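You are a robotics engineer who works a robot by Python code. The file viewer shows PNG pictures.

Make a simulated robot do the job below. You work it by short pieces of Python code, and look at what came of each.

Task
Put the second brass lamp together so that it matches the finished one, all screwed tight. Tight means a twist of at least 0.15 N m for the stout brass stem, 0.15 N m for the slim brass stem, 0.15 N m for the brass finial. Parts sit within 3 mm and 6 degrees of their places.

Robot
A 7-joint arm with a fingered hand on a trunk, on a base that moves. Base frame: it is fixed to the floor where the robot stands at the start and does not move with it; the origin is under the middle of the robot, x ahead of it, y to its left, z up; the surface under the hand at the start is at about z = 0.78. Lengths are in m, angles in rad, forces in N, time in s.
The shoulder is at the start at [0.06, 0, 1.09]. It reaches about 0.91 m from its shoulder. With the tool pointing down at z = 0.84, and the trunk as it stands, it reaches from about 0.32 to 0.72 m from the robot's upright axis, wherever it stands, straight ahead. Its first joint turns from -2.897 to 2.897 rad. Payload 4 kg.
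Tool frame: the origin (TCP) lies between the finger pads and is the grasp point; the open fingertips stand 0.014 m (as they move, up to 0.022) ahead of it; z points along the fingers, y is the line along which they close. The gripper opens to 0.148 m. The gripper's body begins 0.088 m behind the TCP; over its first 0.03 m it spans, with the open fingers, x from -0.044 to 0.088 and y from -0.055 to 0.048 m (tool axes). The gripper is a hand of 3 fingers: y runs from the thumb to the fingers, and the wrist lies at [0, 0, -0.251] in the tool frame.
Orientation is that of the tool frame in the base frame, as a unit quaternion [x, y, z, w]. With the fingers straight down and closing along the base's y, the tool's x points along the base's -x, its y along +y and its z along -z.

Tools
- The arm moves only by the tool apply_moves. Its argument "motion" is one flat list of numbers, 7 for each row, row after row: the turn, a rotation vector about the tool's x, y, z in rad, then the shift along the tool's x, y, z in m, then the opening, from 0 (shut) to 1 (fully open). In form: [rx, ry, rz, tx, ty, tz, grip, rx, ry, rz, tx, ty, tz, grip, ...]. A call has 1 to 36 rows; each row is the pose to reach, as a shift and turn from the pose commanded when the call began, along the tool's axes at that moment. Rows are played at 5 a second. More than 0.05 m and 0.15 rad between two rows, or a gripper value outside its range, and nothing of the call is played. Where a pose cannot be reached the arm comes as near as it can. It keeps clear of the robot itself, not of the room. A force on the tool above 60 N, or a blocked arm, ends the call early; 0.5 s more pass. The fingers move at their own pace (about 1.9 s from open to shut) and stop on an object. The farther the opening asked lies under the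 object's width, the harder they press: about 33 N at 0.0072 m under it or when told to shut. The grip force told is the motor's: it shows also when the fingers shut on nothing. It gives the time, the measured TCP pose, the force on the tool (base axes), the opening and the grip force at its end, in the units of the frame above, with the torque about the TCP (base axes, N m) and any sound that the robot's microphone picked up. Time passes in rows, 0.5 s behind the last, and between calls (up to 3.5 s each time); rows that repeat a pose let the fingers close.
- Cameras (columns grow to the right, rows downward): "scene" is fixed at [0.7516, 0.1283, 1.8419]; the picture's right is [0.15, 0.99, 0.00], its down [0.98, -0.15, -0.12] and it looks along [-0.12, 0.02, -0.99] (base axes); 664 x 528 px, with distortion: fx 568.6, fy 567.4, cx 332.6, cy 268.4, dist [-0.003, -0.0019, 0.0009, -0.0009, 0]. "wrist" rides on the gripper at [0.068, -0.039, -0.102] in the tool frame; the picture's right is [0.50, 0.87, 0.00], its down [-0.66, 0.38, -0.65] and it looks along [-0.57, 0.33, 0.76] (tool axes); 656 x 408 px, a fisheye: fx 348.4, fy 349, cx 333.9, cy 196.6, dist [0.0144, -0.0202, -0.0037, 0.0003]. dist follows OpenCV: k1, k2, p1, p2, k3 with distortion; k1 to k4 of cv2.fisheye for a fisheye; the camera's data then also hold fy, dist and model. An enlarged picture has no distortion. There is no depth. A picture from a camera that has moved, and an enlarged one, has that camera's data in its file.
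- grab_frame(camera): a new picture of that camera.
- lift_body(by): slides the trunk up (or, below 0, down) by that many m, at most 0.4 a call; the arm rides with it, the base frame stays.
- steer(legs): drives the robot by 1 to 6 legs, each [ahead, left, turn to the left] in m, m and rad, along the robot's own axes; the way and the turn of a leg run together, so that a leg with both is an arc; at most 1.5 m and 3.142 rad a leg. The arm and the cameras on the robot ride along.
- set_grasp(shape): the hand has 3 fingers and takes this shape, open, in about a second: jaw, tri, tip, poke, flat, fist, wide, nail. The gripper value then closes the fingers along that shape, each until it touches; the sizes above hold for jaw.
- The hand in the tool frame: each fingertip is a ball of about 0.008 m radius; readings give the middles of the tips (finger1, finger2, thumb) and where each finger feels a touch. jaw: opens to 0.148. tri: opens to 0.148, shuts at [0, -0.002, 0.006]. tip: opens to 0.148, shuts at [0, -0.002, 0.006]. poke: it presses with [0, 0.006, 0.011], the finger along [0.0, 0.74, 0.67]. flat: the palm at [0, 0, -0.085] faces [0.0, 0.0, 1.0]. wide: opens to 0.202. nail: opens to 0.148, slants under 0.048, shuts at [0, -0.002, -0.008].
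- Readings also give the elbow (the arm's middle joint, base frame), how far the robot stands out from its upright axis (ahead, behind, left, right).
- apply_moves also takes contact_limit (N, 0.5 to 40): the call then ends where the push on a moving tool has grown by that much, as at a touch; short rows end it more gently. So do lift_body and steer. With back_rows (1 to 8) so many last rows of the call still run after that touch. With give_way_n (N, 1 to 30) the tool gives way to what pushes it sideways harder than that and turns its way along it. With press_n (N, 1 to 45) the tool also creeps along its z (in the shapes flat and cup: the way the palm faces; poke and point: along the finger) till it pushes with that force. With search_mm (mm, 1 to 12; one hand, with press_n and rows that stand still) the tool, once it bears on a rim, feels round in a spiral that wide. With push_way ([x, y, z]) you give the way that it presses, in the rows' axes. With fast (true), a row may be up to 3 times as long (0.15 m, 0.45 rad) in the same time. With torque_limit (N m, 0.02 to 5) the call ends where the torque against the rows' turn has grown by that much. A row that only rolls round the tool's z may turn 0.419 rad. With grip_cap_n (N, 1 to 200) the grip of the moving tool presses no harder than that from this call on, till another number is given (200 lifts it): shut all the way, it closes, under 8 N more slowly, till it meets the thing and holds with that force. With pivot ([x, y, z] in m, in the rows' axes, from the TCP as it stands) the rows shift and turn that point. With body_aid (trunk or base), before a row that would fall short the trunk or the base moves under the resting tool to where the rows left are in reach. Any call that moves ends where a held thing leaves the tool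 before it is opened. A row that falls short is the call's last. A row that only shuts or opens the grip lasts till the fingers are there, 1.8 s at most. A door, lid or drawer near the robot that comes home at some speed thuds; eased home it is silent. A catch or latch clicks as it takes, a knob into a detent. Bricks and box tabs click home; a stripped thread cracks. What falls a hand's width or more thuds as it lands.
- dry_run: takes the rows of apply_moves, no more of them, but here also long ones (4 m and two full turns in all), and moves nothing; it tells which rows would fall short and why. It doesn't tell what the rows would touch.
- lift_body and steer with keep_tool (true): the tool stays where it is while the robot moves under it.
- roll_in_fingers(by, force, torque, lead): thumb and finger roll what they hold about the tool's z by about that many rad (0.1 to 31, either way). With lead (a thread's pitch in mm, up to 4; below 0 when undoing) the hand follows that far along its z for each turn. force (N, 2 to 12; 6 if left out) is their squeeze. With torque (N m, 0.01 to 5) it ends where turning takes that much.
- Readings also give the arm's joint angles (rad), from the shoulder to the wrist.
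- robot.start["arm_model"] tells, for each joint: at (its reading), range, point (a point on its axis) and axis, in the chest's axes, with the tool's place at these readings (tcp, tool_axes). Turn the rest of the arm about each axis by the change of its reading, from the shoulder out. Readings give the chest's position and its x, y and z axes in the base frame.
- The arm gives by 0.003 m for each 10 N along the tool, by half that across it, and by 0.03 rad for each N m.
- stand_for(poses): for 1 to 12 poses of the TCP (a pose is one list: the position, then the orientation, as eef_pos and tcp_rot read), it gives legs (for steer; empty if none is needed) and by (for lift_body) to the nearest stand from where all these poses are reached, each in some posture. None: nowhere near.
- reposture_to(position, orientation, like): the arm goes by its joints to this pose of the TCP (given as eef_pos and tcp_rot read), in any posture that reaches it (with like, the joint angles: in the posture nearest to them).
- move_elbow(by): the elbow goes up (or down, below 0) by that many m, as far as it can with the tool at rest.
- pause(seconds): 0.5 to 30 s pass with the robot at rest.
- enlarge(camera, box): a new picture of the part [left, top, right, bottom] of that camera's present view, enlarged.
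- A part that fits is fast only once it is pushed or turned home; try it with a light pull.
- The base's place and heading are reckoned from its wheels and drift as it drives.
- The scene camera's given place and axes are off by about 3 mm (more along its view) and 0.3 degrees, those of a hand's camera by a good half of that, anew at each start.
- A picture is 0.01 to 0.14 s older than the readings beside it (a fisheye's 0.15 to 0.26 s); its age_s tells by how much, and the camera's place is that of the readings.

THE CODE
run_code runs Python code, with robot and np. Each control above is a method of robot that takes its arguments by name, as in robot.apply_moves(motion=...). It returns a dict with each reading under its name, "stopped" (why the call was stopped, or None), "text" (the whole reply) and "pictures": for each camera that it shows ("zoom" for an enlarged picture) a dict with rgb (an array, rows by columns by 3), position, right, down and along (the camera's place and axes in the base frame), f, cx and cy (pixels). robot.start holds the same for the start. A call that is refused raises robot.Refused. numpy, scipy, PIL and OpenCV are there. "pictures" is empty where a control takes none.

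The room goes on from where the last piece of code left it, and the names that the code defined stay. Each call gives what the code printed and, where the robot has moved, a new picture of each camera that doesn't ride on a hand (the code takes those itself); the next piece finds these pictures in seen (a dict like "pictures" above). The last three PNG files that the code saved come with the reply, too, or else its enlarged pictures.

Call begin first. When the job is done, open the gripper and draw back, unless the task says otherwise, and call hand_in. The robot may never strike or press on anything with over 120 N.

Request:
begin()

```text
The code runs in /workdir/runs/start0.
time_s: 0.0
eef_pos: [0.414, 0.0986, 1.0174]
tcp_rot: [0.0, 1.0, 0.0, 0.0]
force: [-0.9, 0.7, -0.7]
torque: [0.01, 0.02, 0.0]
grip_width: 0.148
grasp_force: 0.0
shape: jaw
fingertips: [[0.0718, 0.0408, 0.0057], [-0.0701, 0.0411, 0.0061], [-0.0001, -0.0819, 0.006]]
joint angles: [-0.349, 0.127, -0.084, 2.035, 0.014, 0.979, -1.312]
elbow: [0.1343, 0.0224, 1.4196]
trunk travel left (down, up): [-0.525, 0.065]
robot x, y, heading: [0.0013, 0.003, -0.004]
stands out: [0.497, 0.285, 0.332, 0.261]
chest position: [-0.0001, 0.0012, 1.0894]
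chest axes: [[1.0, 0.0, 0.0], [0.0, 1.0, -0.0001], [0.0, 0.0001, 1.0]]
at 0 s; pictures: scene
```

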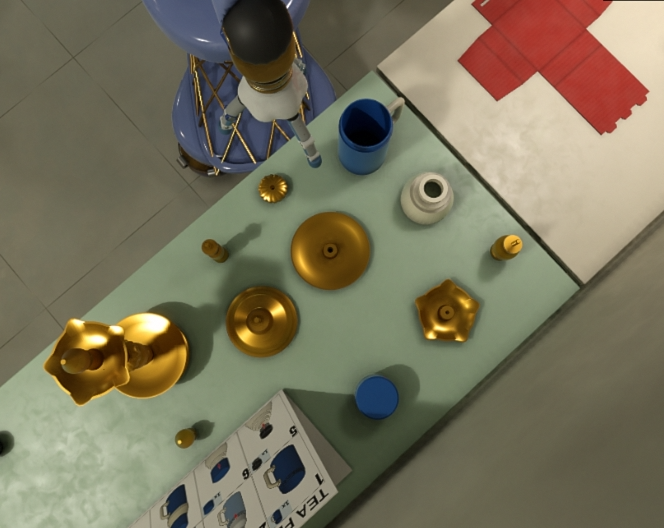

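```python
import numpy as np, cv2
from PIL import Image
print(robot.start.keys())
print(robot.start['arm_model'])
def save(p,name):
    Image.fromarray(p['rgb']).save(name)
r=robot.enlarge(camera='scene',box=[20,270,220,430]); save(r['pictures']['zoom'],'a.png')
print({k:v for k,v in r['pictures']['zoom'].items() if k!='rgb'}, r['pictures']['zoom']['rgb'].shape)
r=robot.enlarge(camera='scene',box=[180,160,400,370]); save(r['pictures']['zoom'],'b.png')
r=robot.grab_frame(camera='wrist'); save(r['pictures']['wrist'],'c.png')
print({k:v for k,v in r['pictures']['wrist'].items() if k!='rgb'})
print(r['text'])
```

```text
dict_keys(['stopped', 'text', 'time_s', 'eef_pos', 'tcp_rot', 'force', 'torque', 'grip_width', 'grasp_force', 'shape', 'fingertips', 'joint angles', 'elbow', 'trunk travel left (down, up)', 'robot x, y, heading', 'stands out', 'chest position', 'chest axes', 'pictures', 'arm_model'])
{'at': [-0.34924, 0.12828, -0.08378, 2.0354, 0.01309, 0.97843, -1.31196], 'range': [[-2.86234, 2.86234], [-1.46608, 2.05949], [-2.56563, 2.56563], [0.03491, 2.56563], [-2.86234, 2.86234], [-2.00713, 2.00713], [-3.00197, 3.00197]], 'point': [[0.06, -0.0001, -0.1617], [0.06, -0.0001, 0.0002], [0.0721, 0.0043, 0.1003], [0.1354, 0.0241, 0.3294], [0.2379, 0.0517, 0.3019], [0.4143, 0.0984, 0.1791], [0.4143, 0.0984, 0.1091]], 'axis': [[0.0, 0.0001, -1.0], [-0.3421, 0.9396, 0.0001], [0.1201, 0.0437, 0.9918], [-0.2629, 0.9648, -0.0106], [0.802, 0.2124, -0.5583], [-0.2558, 0.9667, 0.0003], [-0.0001, 0.0002, -1.0]], 'slides': [False, False, False, False, False, False, False], 'tcp': [0.4143, 0.0985, -0.0716], 'tool_axes': [[-1.0, 0.0001, 0.0001], [0.0001, 1.0, 0.0002], [-0.0001, 0.0002, -1.0]]}
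{'position': array([0.7516, 0.1283, 1.8419]), 'right': array([0.1523, 0.9883, 0.    ]), 'down': array([ 0.9808, -0.1512, -0.1235]), 'along': array([-0.122 ,  0.0188, -0.9923]), 'f': 1856.6, 'cx': 1025.7, 'cy': -5.0, 'age_s': 0.079} (524, 664, 3)
{'position': array([0.3472, 0.0601, 1.1217]), 'right': array([-4.989e-01,  8.667e-01, -7.000e-04]), 'down': array([0.6549, 0.3775, 0.6547]), 'along': array([ 0.5677,  0.3263, -0.7559]), 'f': 348.4, 'cx': 333.9, 'cy': 196.6, 'fy': 349.0, 'dist': array([ 0.0144, -0.0202, -0.0037,  0.0003]), 'model': 'fisheye', 'age_s': 0.19}
taken
at 0 s; pictures: a.png, b.png, c.png
```

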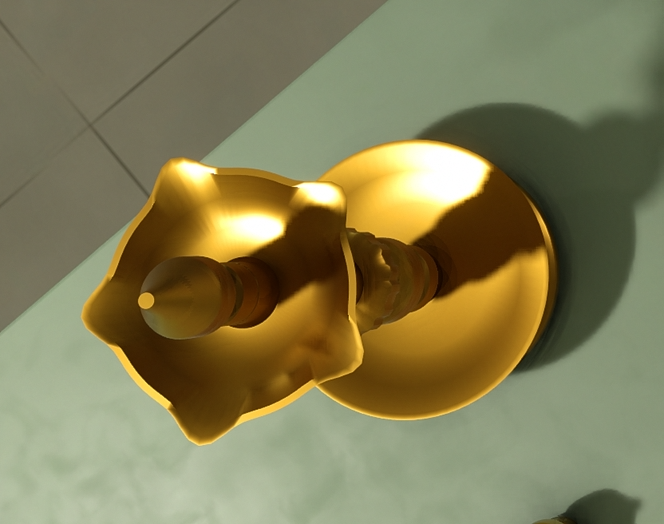

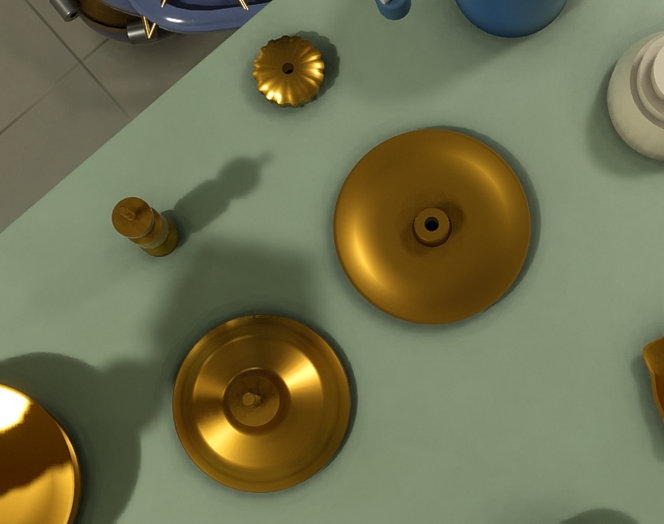

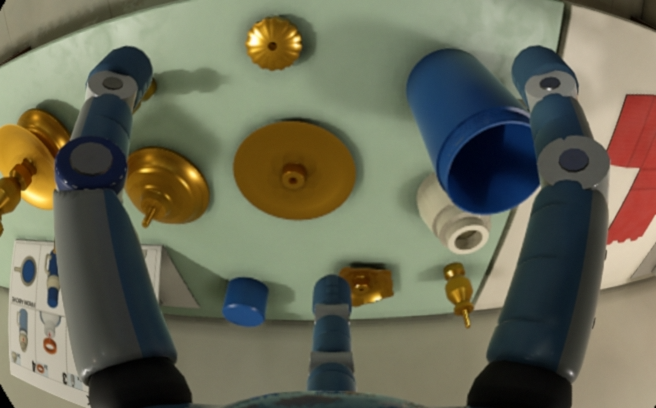

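```python
r=robot.enlarge(camera='scene',box=[400,210,560,360]); save(r['pictures']['zoom'],'a.png')
r=robot.enlarge(camera='scene',box=[140,390,250,480]); save(r['pictures']['zoom'],'b.png')
r=robot.enlarge(camera='wrist',box=[0,80,160,240]); save(r['pictures']['zoom'],'c.png')
```

```text
at 0 s; pictures: a.png, b.png, c.png
```

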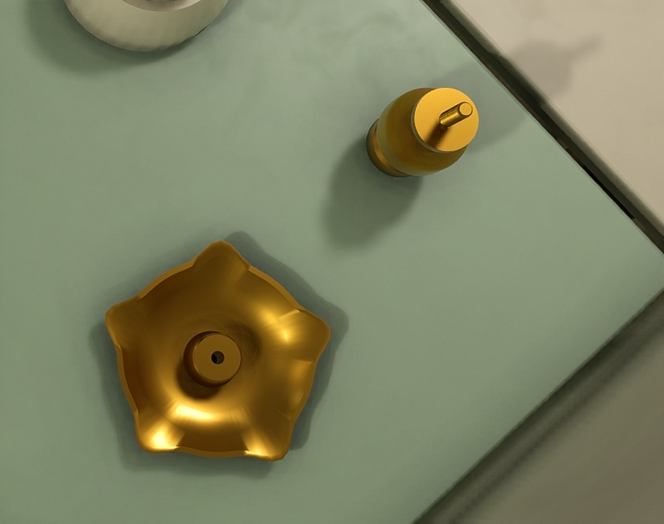

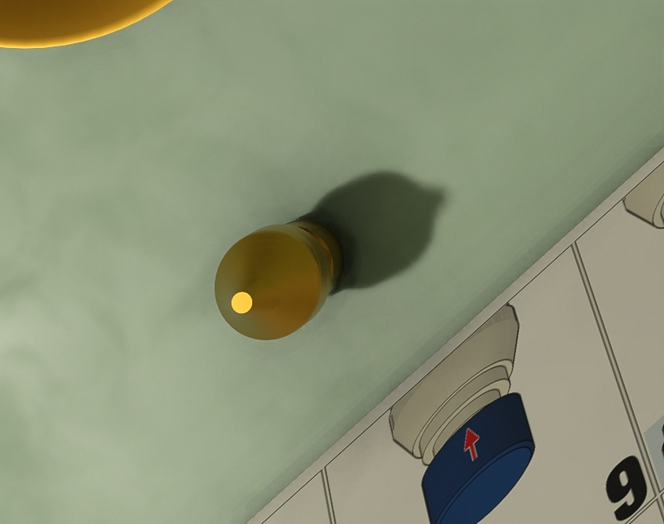

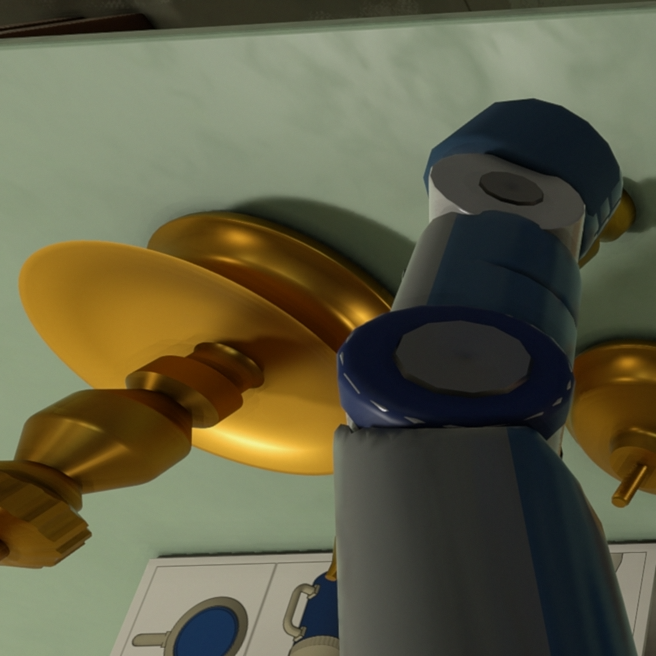

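```python
from scipy.spatial.transform import Rotation as Rot
np.set_printoptions(precision=4,suppress=True)
def ray(p,u,v):
    if p.get('model')=='fisheye':
        K=np.array([[p['f'],0,p['cx']],[0,p['fy'],p['cy']],[0,0,1.]])
        x,y=cv2.fisheye.undistortPoints(np.array([[[u,v]]],float),K,np.array(p['dist'],float))[0,0]
    elif 'dist' in p:
        K=np.array([[p['f'],0,p['cx']],[0,p['fy'],p['cy']],[0,0,1.]])
        x,y=cv2.undistortPoints(np.array([[[u,v]]],float),K,np.array(p['dist'],float))[0,0]
    else:
        x,y=(u-p['cx'])/p['f'],(v-p['cy'])/p['f']
    d=x*np.array(p['right'])+y*np.array(p['down'])+np.array(p['along'])
    return np.array(p['position'],float),d/np.linalg.norm(d)
def onz(p,u,v,z):
    o,d=ray(p,u,v); return o+d*(z-o[2])/d[2]
def proj(p,X):
    X=np.atleast_2d(np.array(X,float))-np.array(p['position'])
    c=np.stack([X@p['right'],X@p['down'],X@p['along']],1)
    if p.get('model')=='fisheye':
        r=np.hypot(c[:,0],c[:,1]); th=np.arctan2(r,c[:,2]); k=p['dist']
        td=th*(1+k[0]*th**2+k[1]*th**4+k[2]*th**6+k[3]*th**8)
        s=td/np.maximum(r,1e-9)
        return np.stack([p['cx']+p['f']*s*c[:,0],p['cy']+p['fy']*s*c[:,1]],1)
    elif 'dist' in p:
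        K=np.array([[p['f'],0,p['cx']],[0,p['fy'],p['cy']],[0,0,1.]])
        return cv2.projectPoints(c,np.zeros(3),np.zeros(3),K,np.array(p['dist'],float))[0][:,0]
    return np.stack([p['cx']+p['f']*c[:,0]/c[:,2],p['cy']+p['f']*c[:,1]/c[:,2]],1)
def tri(obs):
    A=np.zeros((3,3));b=np.zeros(3);rs=[]
    for p,u,v in obs:
        o,d=ray(p,u,v);M=np.eye(3)-np.outer(d,d);A+=M;b+=M@o;rs.append((o,M))
    X=np.linalg.solve(A,b)
    return X,[float(np.linalg.norm(M@(X-o))) for o,M in rs]
S0=robot.start['pictures']['scene']
for n,(u,v,z) in dict(base=(262,320,0.785),dish=(330,250,0.79),knob=(273,188,0.795),slim=(220,256,0.78),stout=(497,250,0.78),bowl=(447,311,0.8),finial=(189,434,0.78),model=(150,356,0.785),flask=(362,150,0.78),stopper=(425,200,0.78),cup=(376,393,0.78),tc=(377,70,0.78),t2=(0,385,0.78),t3=(580,289,0.78),t4=(330,528,0.78),card=(283,390,0.9)).items():
    print(n,onz(S0,u,v,z))
```

```text
base [0.6971 0.0045 0.785 ]
dish [0.5872 0.1487 0.79  ]
knob [0.4541 0.0603 0.795 ]
slim [ 0.5653 -0.0579  0.78  ]
stout [0.6336 0.4612 0.78  ]
bowl [0.7332 0.343  0.8   ]
finial [ 0.8813 -0.1553  0.78  ]
model [ 0.7311 -0.2078  0.785 ]
flask [0.4012 0.2399 0.78  ]
stopper [0.5174 0.3432 0.78  ]
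cup [0.8609 0.1919 0.78  ]
tc [0.2441 0.2952 0.78  ]
t2 [ 0.7414 -0.4873  0.78  ]
t3 [0.7302 0.6014 0.78  ]
t4 [1.0815 0.0729 0.78  ]
card [0.8208 0.0361 0.9   ]
at 0 s; pictures: none, as the robot has not moved
```

```python
CAMP=np.array([0.068,-0.039,-0.102])
w0=robot.grab_frame(camera='wrist'); W0=w0['pictures']['wrist']
R0=Rot.from_quat(robot.start['tcp_rot']).as_matrix()
CAMR=R0.T@np.stack([W0['right'],W0['down'],W0['along']],1)
u,s,vt=np.linalg.svd(CAMR);CAMR=u@vt
print(CAMR, R0.T@(W0['position']-np.array(robot.start['eef_pos'])))
class St: pass
st=St(); st.p=np.array(robot.start['eef_pos']); st.R=R0.copy(); st.g=1.0; st.last=robot.start
def sync(r):
    st.last=r; st.p=np.array(r['eef_pos'],float); st.R=Rot.from_quat(r['tcp_rot']).as_matrix()
def brief(r):
    ks=['time_s','stopped','eef_pos','tcp_rot','force','torque','grip_width','grasp_force','joint angles']
    print(' | '.join(f"{k}: {r.get(k)}" for k in ks))
def rows_for(wps,step=0.03,astep=0.12):
    # wps: list of (p,R,g)
    rows=[];p,R,g=st.p,st.R,st.g
    for (p1,R1,g1) in wps:
        p1=p if p1 is None else np.array(p1,float); R1=R if R1 is None else R1; g1=g if g1 is None else g1
        rv=Rot.from_matrix(R.T@R1).as_rotvec()
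        n=int(max(1,np.ceil(np.linalg.norm(p1-p)/step-1e-9),np.ceil(np.linalg.norm(rv)/astep-1e-9)))
        for i in range(1,n+1):
            rows.append((p+(p1-p)*i/n,R@Rot.from_rotvec(rv*i/n).as_matrix(),g1))
        p,R,g=p1,R1,g1
    return rows
def flat(rows):
    m=[]
    for p,R,g in rows:
        m+=list(Rot.from_matrix(st.R.T@R).as_rotvec())+list(st.R.T@(p-st.p))+[float(g)]
    return [float(x) for x in m]
def path(wps,step=0.03,astep=0.12,hold=0,quiet=False,**kw):
    rows=rows_for(wps,step,astep); rows+= [rows[-1]]*hold
    while rows:
        ch,rows=rows[:36],rows[36:]
        r=robot.apply_moves(motion=flat(ch),**kw); st.last=r
        st.g=ch[-1][2]
        err=np.linalg.norm(np.array(r['eef_pos'])-ch[-1][0])
        if r['stopped'] or err>0.012 or 'press_n' in kw or 'give_way_n' in kw:
            sync(r)
            if not quiet: print(r['text'])
            return r
        st.p,st.R=ch[-1][0].copy(),ch[-1][1].copy()
    if not quiet: brief(r)
    return r
def go(p=None,R=None,g=None,**kw): return path([(p,R,g)],**kw)
def dry(wps):
    rows=rows_for(wps,0.15,0.4)
    r=robot.dry_run(motion=flat(rows)); print(r['text']); return r
def look(cam,target,roll=0):
    # tool pose that puts the camera at cam looking at target, picture upside down (tool tipped downward)
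    cam=np.array(cam,float);a=np.array(target,float)-cam;a/=np.linalg.norm(a)
    d=np.array([0,0,1.])-a*a[2];d/=np.linalg.norm(d)
    d=Rot.from_rotvec(a*roll).apply(d)
    rr=np.cross(d,a)
    R=np.stack([rr,d,a],1)@CAMR.T
    return cam-R@CAMP,R
def Rdown(yaw):
    return Rot.from_euler('z',yaw).as_matrix()@np.diag([-1.,1,-1])
def wrist(name=None,flip=True,scale=1):
    p=robot.grab_frame(camera='wrist')['pictures']['wrist']
    if name:
        im=p['rgb'][::-1,::-1] if flip else p['rgb']
        im=Image.fromarray(im)
        if scale!=1: im=im.resize((im.width*scale,im.height*scale),Image.LANCZOS)
        im.save(name)
    return p
def zoom(cam,box,name=None,flip=False):
    p=robot.enlarge(camera=cam,box=[int(round(b)) for b in box])['pictures']['zoom']
    if flip:
        h,w=p['rgb'].shape[:2]
        p=dict(p);p['rgb']=np.ascontiguousarray(p['rgb'][::-1,::-1]);p['right']=-np.array(p['right']);p['down']=-np.array(p['down']);p['cx']=w-1-p['cx'];p['cy']=h-1-p['cy']
    if name: save(p,name)
    return p
p,R=look([0.40,-0.19,1.0],[0.73,-0.21,0.97])
print(p,R)
dry([(p,R,None)])
```

```text
[[ 0.4989 -0.6549 -0.5677]
 [ 0.8667  0.3775  0.3262]
 [ 0.0007 -0.6547  0.7559]] [ 0.0668 -0.0385 -0.1043]
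[ 0.527  -0.1978  0.9809] [[-0.5932  0.4108  0.6924]
 [ 0.5358  0.8433 -0.0413]
 [-0.6009  0.3465 -0.7203]]
every row is in reach
fingertips at the last pose, as now bent (base frame): [[0.506, -0.125, 0.949], [0.59, -0.202, 1.034], [0.498, -0.267, 0.949]]
at 0 s; pictures: scene
```

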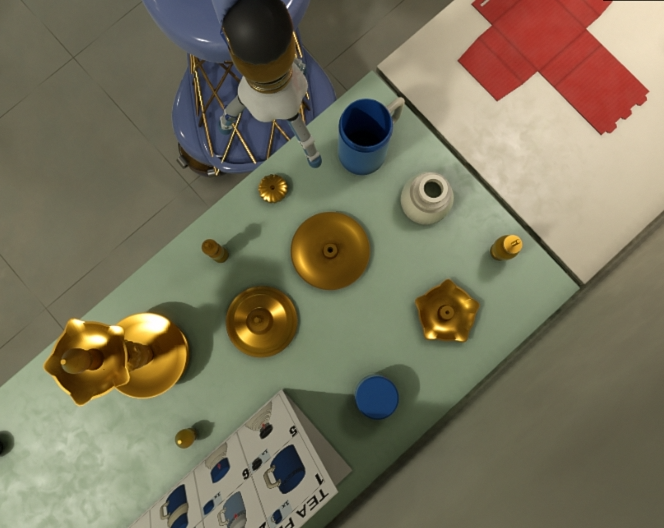

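```python
p,R=look([0.385,-0.19,1.0],[0.73,-0.21,0.96])
go(p,R)
W1=wrist('a.png',scale=2)
```

```text
time_s: 3.7 | stopped: None | eef_pos: [0.5132, -0.1975, 0.9791] | tcp_rot: [0.267, 0.894, 0.083, 0.35] | force: [-0.1, 0.0, 0.6] | torque: [-0.04, 0.0, 0.0] | grip_width: 0.148 | grasp_force: 0.0 | joint angles: [1.478, 0.447, 1.026, 2.253, 0.658, -0.01, -2.279]
at 4 s; pictures: scene, a.png
```

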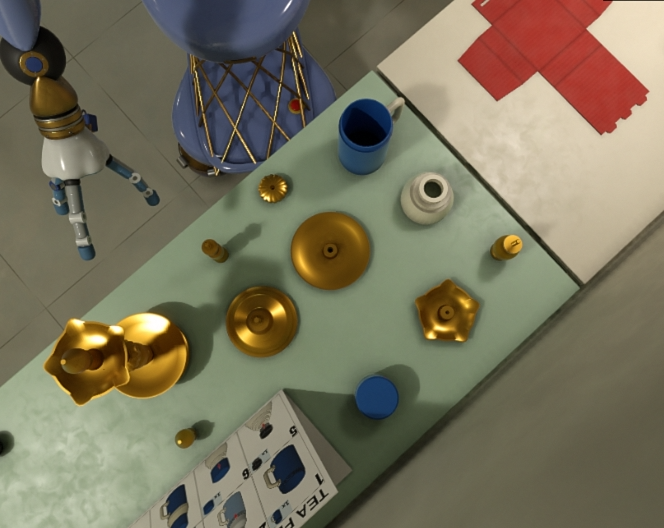

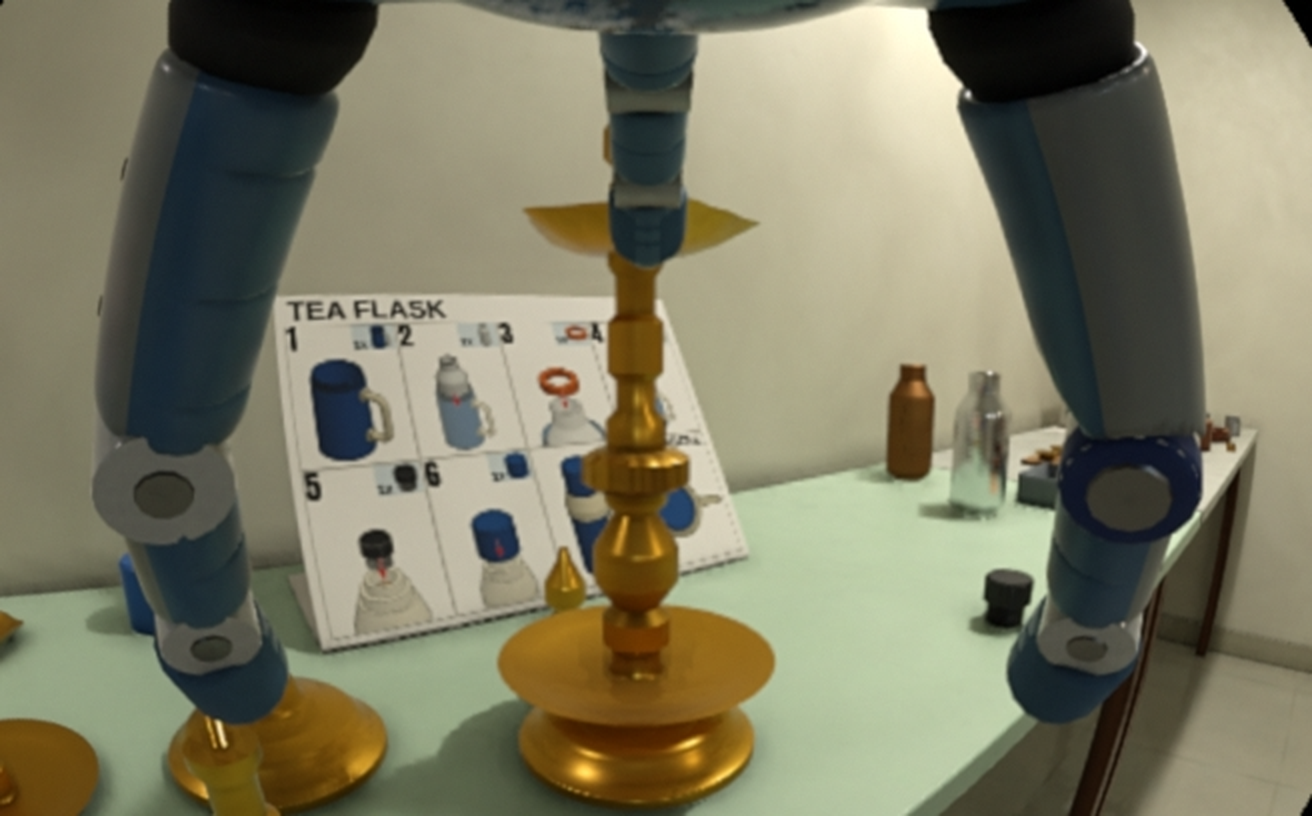

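```python
p,R=look([0.385,-0.19,0.97],[0.73,-0.12,0.96])
go(p,R)
W2=wrist()
print(proj(W2,[[0.731,-0.208,z] for z in (0.78,0.9,1.0,1.15)]))
def zoomat(X,half,name=None,cam='wrist',flip=True,P=None):
    P=P or robot.grab_frame(camera=cam)['pictures'][cam]
    u,v=proj(P,X)[0]; h,w=P['rgb'].shape[:2]
    u=min(max(u,half),w-half); v=min(max(v,half),h-half)
    return zoom(cam,[u-half,v-half,u+half,v+half],name,flip and cam=='wrist')
Za=zoomat([0.731,-0.208,0.85],85,'a.png')
Zb=zoomat([0.731,-0.208,0.96],70,'b.png')
Zc=zoomat([0.731,-0.208,1.08],75,'c.png')
```

```text
time_s: 4.8 | stopped: None | eef_pos: [0.5107, -0.1662, 0.9586] | tcp_rot: [0.146, 0.904, 0.142, 0.376] | force: [0.2, 0.5, -0.4] | torque: [-0.02, -0.01, 0.02] | grip_width: 0.148 | grasp_force: 0.1 | joint angles: [1.634, 0.717, 1.185, 2.288, 0.435, -0.028, -2.442]
[[254.5543  30.4441]
 [247.9155 137.3407]
 [246.5892 238.383 ]
 [252.621  377.4515]]
at 5 s; pictures: scene, a.png, b.png, c.png
```

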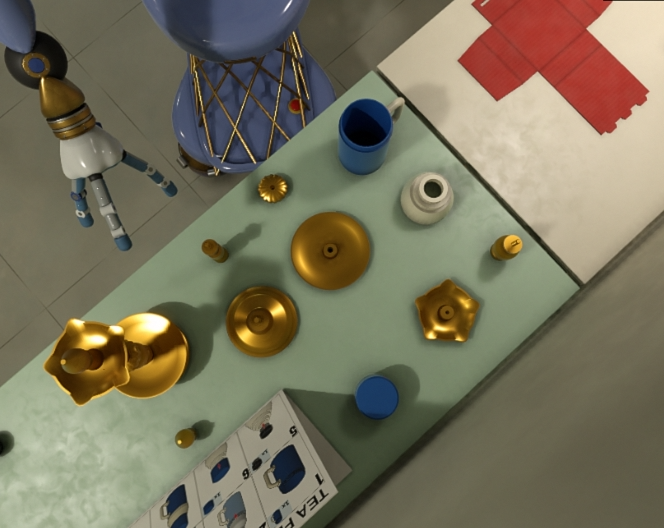

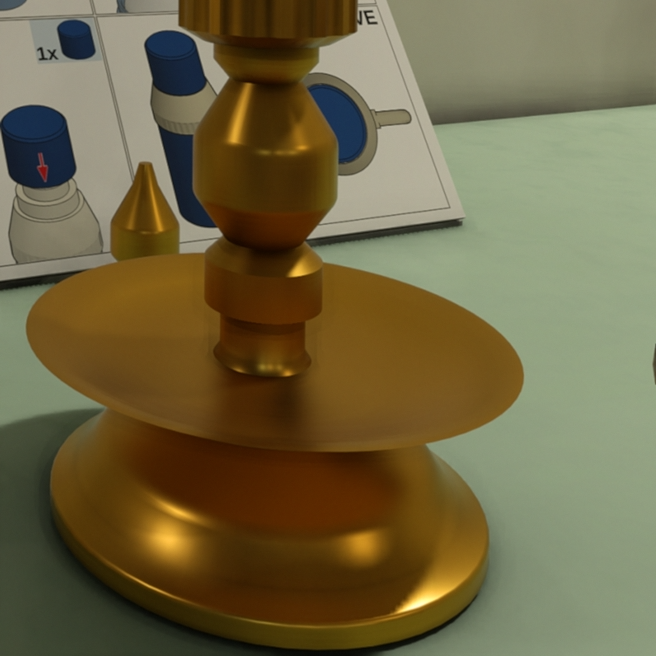

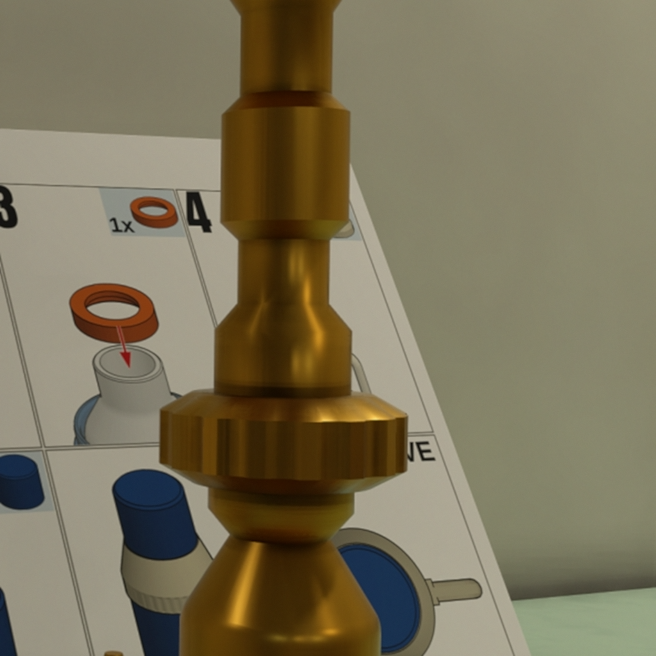

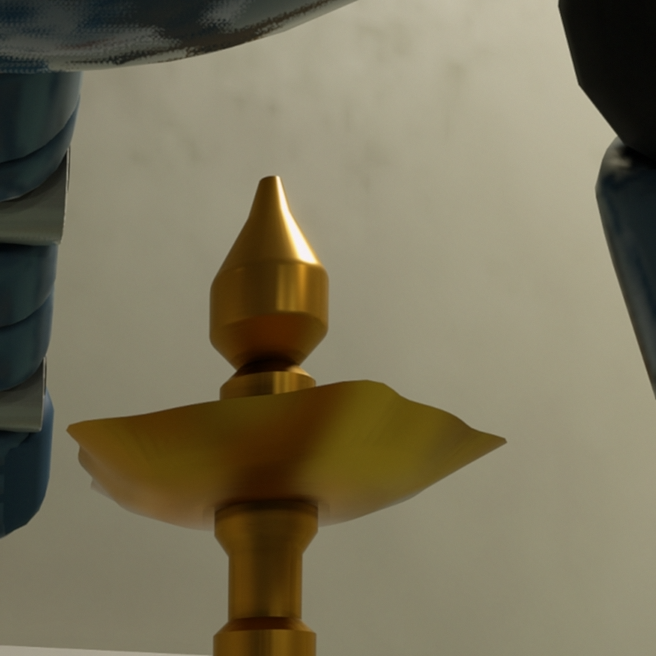

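```python
Sm=zoom('scene',[20,270,220,430])
X,e=tri([(Sm,146.5,300.5),(Zc,270,177)]);print(X,e)
MOD=X.copy()
def side(P,axis,z0,z1,hw,name=None,res=0.0002,grid=0.01):
    a=np.array(axis[:2])-np.array(P['position'][:2]);a/=np.linalg.norm(a);t=np.array([a[1],-a[0],0])
    ss=np.arange(-hw,hw,res);zs=np.arange(z1,z0,-res)
    SS,ZZ=np.meshgrid(ss,zs)
    pts=np.array([axis[0],axis[1],0])+SS[...,None]*t+ZZ[...,None]*np.array([0,0,1.])
    uv=proj(P,pts.reshape(-1,3)).reshape(*SS.shape,2).astype(np.float32)
    im=cv2.remap(np.ascontiguousarray(P['rgb']),uv[...,0],uv[...,1],cv2.INTER_CUBIC)
    ov=im.copy()
    for z in np.arange(np.ceil(z0/grid)*grid,z1,grid):
        y=int(round((z1-z)/res));cv2.line(ov,(0,y),(im.shape[1],y),(0,255,255),1);cv2.putText(im,f"{z:.3f}",(0,y-2),0,0.4,(255,255,255),1);cv2.putText(ov,f"{z:.3f}",(0,y-2),0,0.4,(255,255,255),1)
    for s in np.arange(-np.floor(hw/grid)*grid,hw,grid):
        x=int(round((s+hw)/res));cv2.line(ov,(x,0),(x,im.shape[0]),(255,0,0) if abs(s)<1e-6 else (0,255,255),1)
    im=cv2.addWeighted(im,0.65,ov,0.35,0)
    if name: Image.fromarray(im).save(name)
    return im
side(Za,MOD,0.76,0.94,0.085,'a.png');side(Zb,MOD,0.89,1.035,0.05,'b.png');side(Zc,MOD,1.0,1.14,0.075,'c.png')
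```

```text
[ 0.7287 -0.2031  1.134 ] [1.0613794934920375e-05, 1.0613794934912221e-05]
at 5 s; pictures: a.png, b.png, c.png
```

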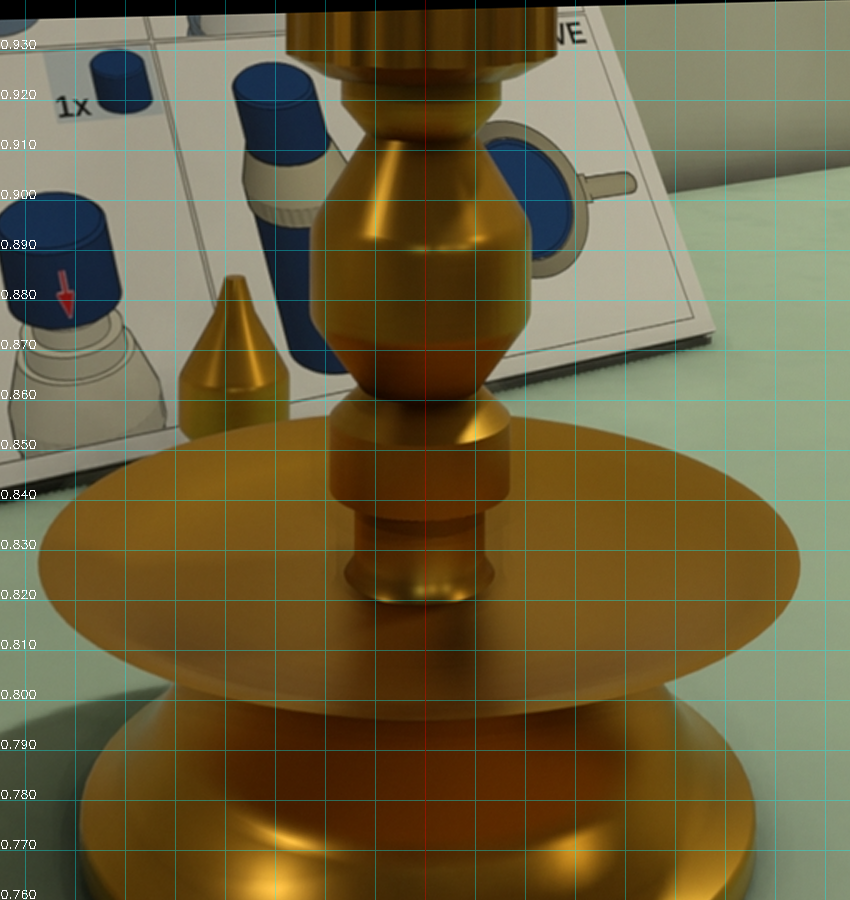

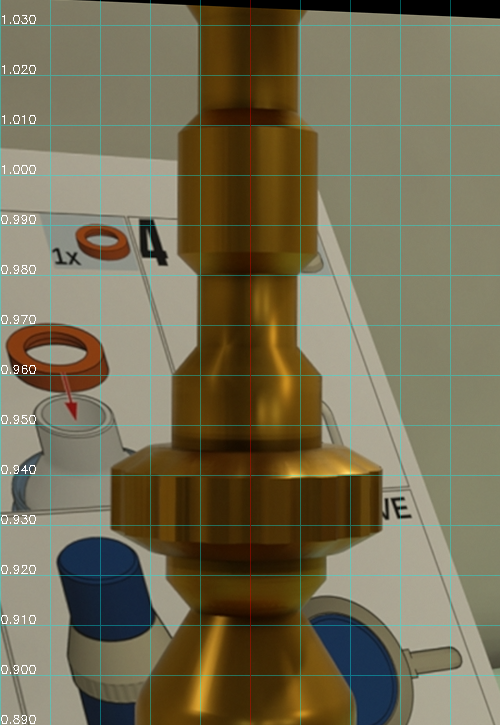

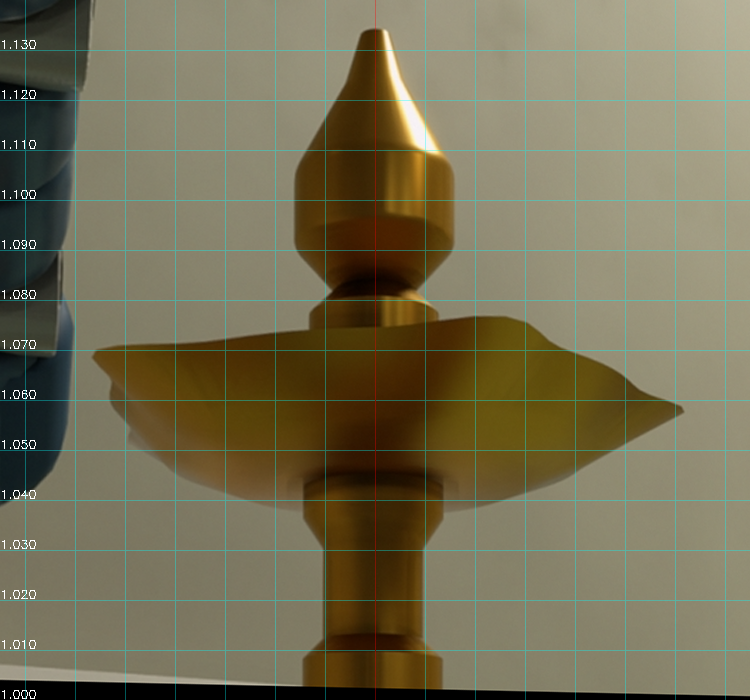

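```python
p,R=look([0.385,-0.22,0.95],[0.62,0.0,0.86])
dry([(p,R,None)])
go(p,R)
W3=wrist('a.png',scale=2)
Zbase=zoomat([0.697,0.0045,0.81],75,'b.png')
Zslim=zoomat([0.565,-0.058,0.835],90,'c.png')
```

```text
every row is in reach
fingertips at the last pose, as now bent (base frame): [[0.403, -0.106, 0.881], [0.526, -0.088, 0.949], [0.5, -0.21, 0.881]]
time_s: 6.4 | stopped: None | eef_pos: [0.4736, -0.1371, 0.9094] | tcp_rot: [-0.11, 0.951, 0.172, 0.234] | force: [0.0, -0.5, 0.3] | torque: [0.01, 0.01, -0.04] | grip_width: 0.148 | grasp_force: 0.2 | joint angles: [1.377, 0.675, 0.902, 2.108, 0.143, 0.45, -2.555]
at 6 s; pictures: scene, a.png, b.png, c.png
```

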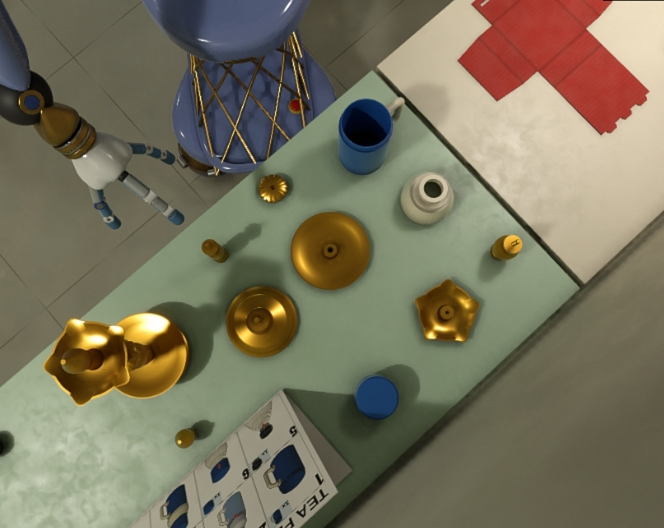

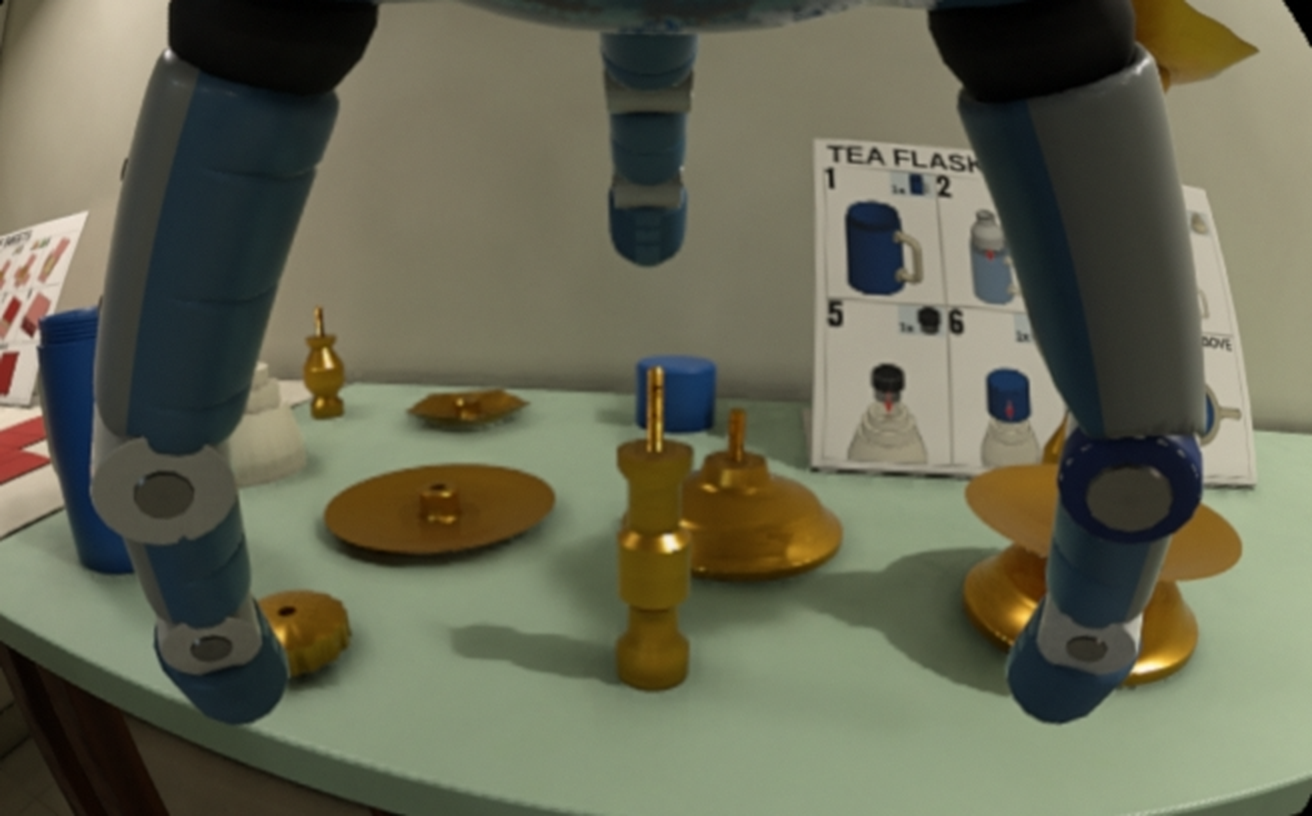

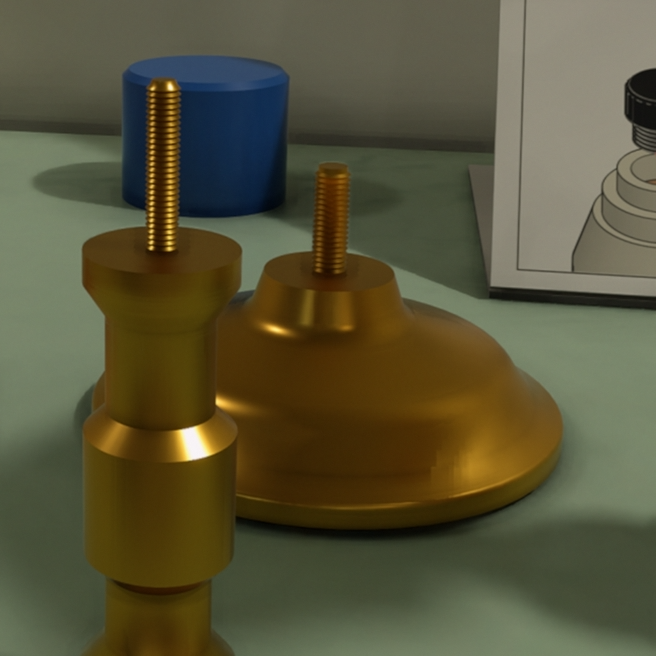

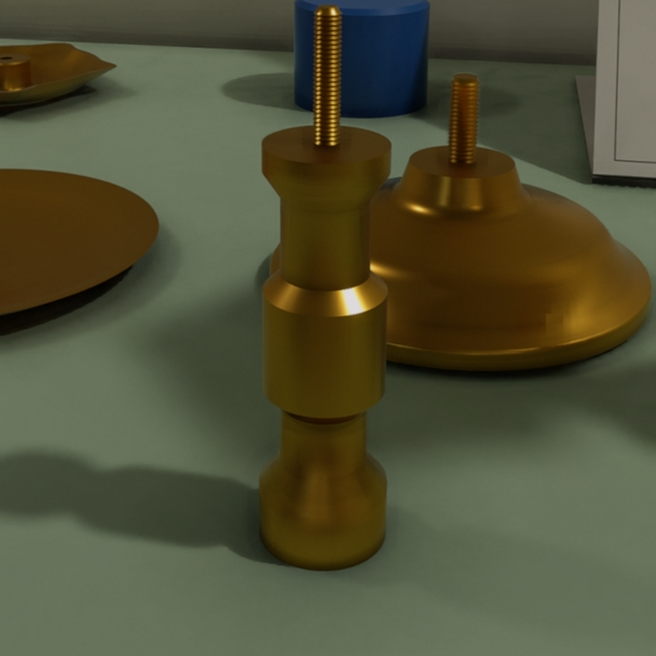

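```python
Zdish=zoomat([0.587,0.149,0.79],65,'a.png')
Zstout=zoomat([0.634,0.461,0.835],36,'b.png')
Zbowl=zoomat([0.733,0.343,0.79],36,'c.png')
```

```text
at 6 s; pictures: a.png, b.png, c.png
```

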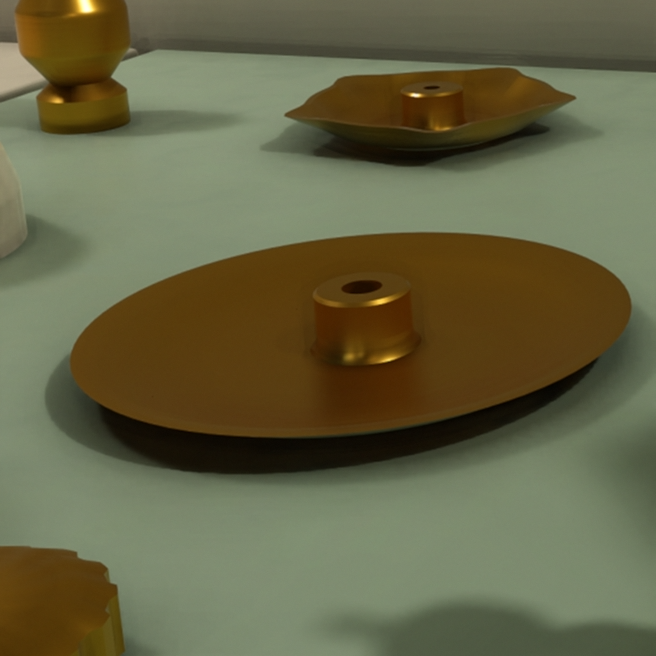

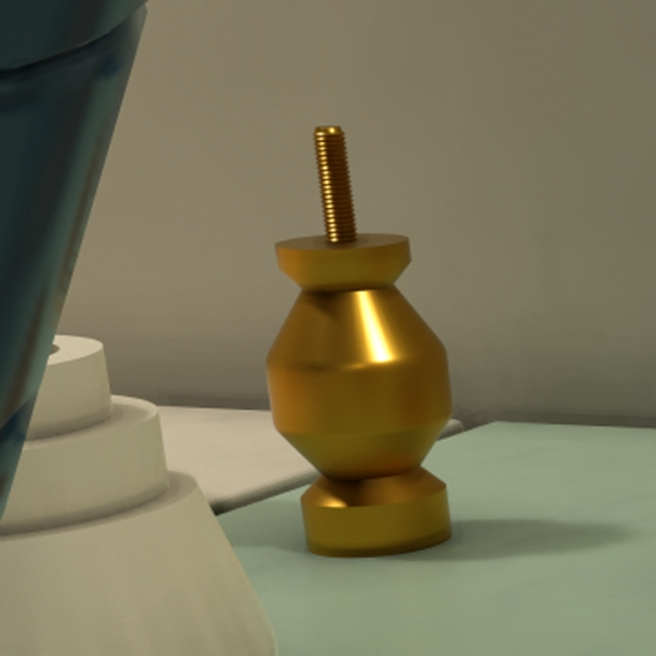

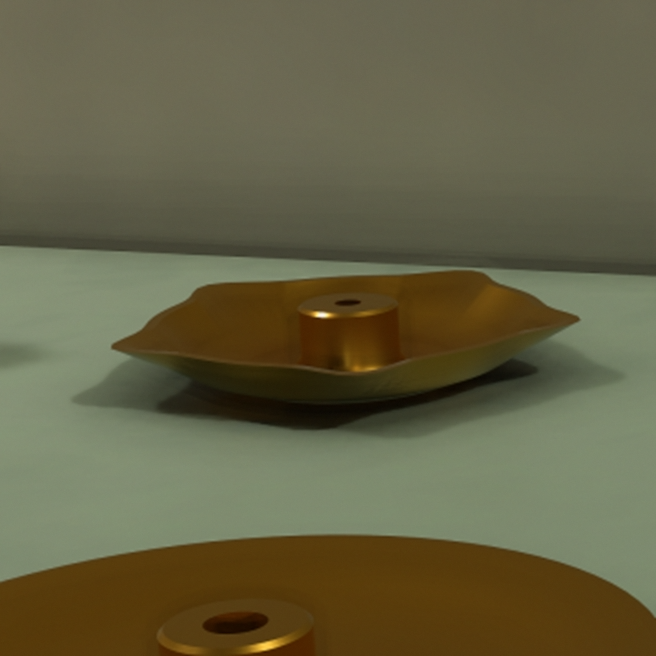

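```python
Sbase=zoom('scene',[207,276,317,364],'a.png')
Sslim=zoom('scene',[185,170,295,270],'b.png')
Sdish=zoom('scene',[275,206,385,294],'c.png')
```

```text
at 6 s; pictures: a.png, b.png, c.png
```

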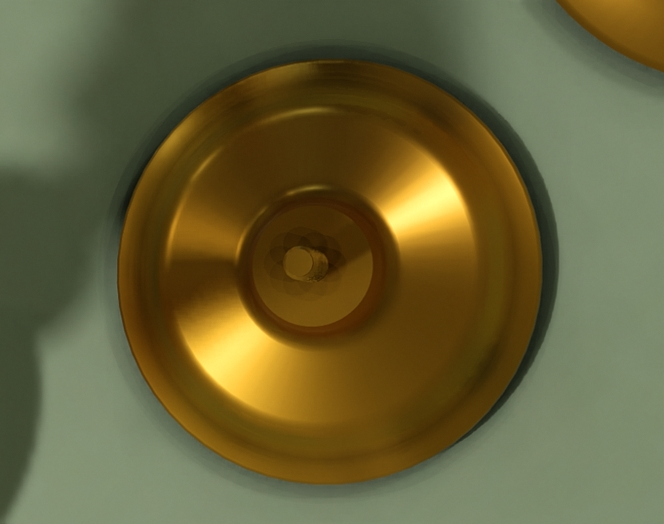

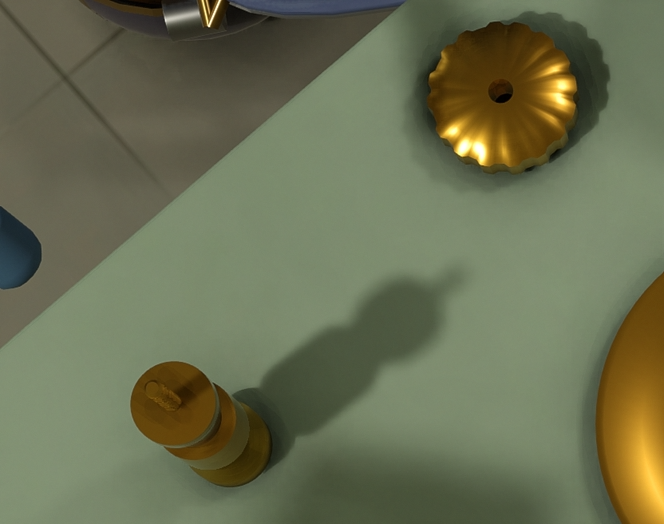

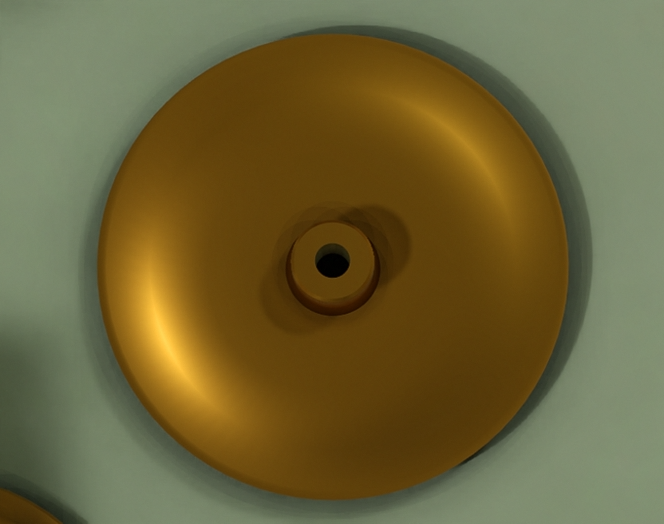

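```python
Sst=zoom('scene',[400,210,560,360])
BASE,e=tri([(Sbase,299.5,263),(Zbase,334,167.5)]);print('base stud',BASE,e)
SLIM,e=tri([(Sslim,153,388.5),(Zbase,163.5,81)]);print('slim stud',SLIM,e)
DISH,e=tri([(Sdish,332.5,260.5),(Zdish,362,287)]);print('dish',DISH,e)
STOUT,e=tri([(Sst,465,109),(Zstout,328,127)]);print('stout',STOUT,e)
BOWL,e=tri([(Sst,217.5,357.5),(Zbowl,348,302)]);print('bowl',BOWL,e)
KNOB,e=tri([(Sslim,500.5,91),(W3,655-288/2,407-611/2)]);print('knob',KNOB,e)
def hcat(ims,name):
    h=max(i.shape[0] for i in ims)
    Image.fromarray(np.hstack([np.pad(i,((0,h-i.shape[0]),(0,4),(0,0))) for i in ims])).save(name)
hcat([side(Zbase,BASE,0.74,0.87,0.075),side(Zslim,SLIM,0.76,0.91,0.03)],'a.png')
hcat([side(Zstout,STOUT,0.76,0.91,0.035),side(Zbowl,BOWL,0.76,0.82,0.07)],'b.png')
hcat([side(Zdish,DISH,0.74,0.83,0.085)],'c.png')
```

```text
base stud [0.7001 0.0024 0.8535] [0.0009268730896305178, 0.000926873089630526]
slim stud [ 0.5642 -0.0575  0.9047] [0.0006515262699839775, 0.0006515262699838962]
dish [0.5883 0.1486 0.7974] [0.0004932128125244039, 0.0004932128125244397]
stout [0.6368 0.4651 0.89  ] [0.0004185842070950914, 0.00041858420709502554]
bowl [0.7362 0.3433 0.7972] [0.00047758216711736167, 0.0004775821671173247]
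knob [0.454  0.059  0.7968] [0.0007878596644745463, 0.0007878596644745807]
at 6 s; pictures: a.png, b.png, c.png
```

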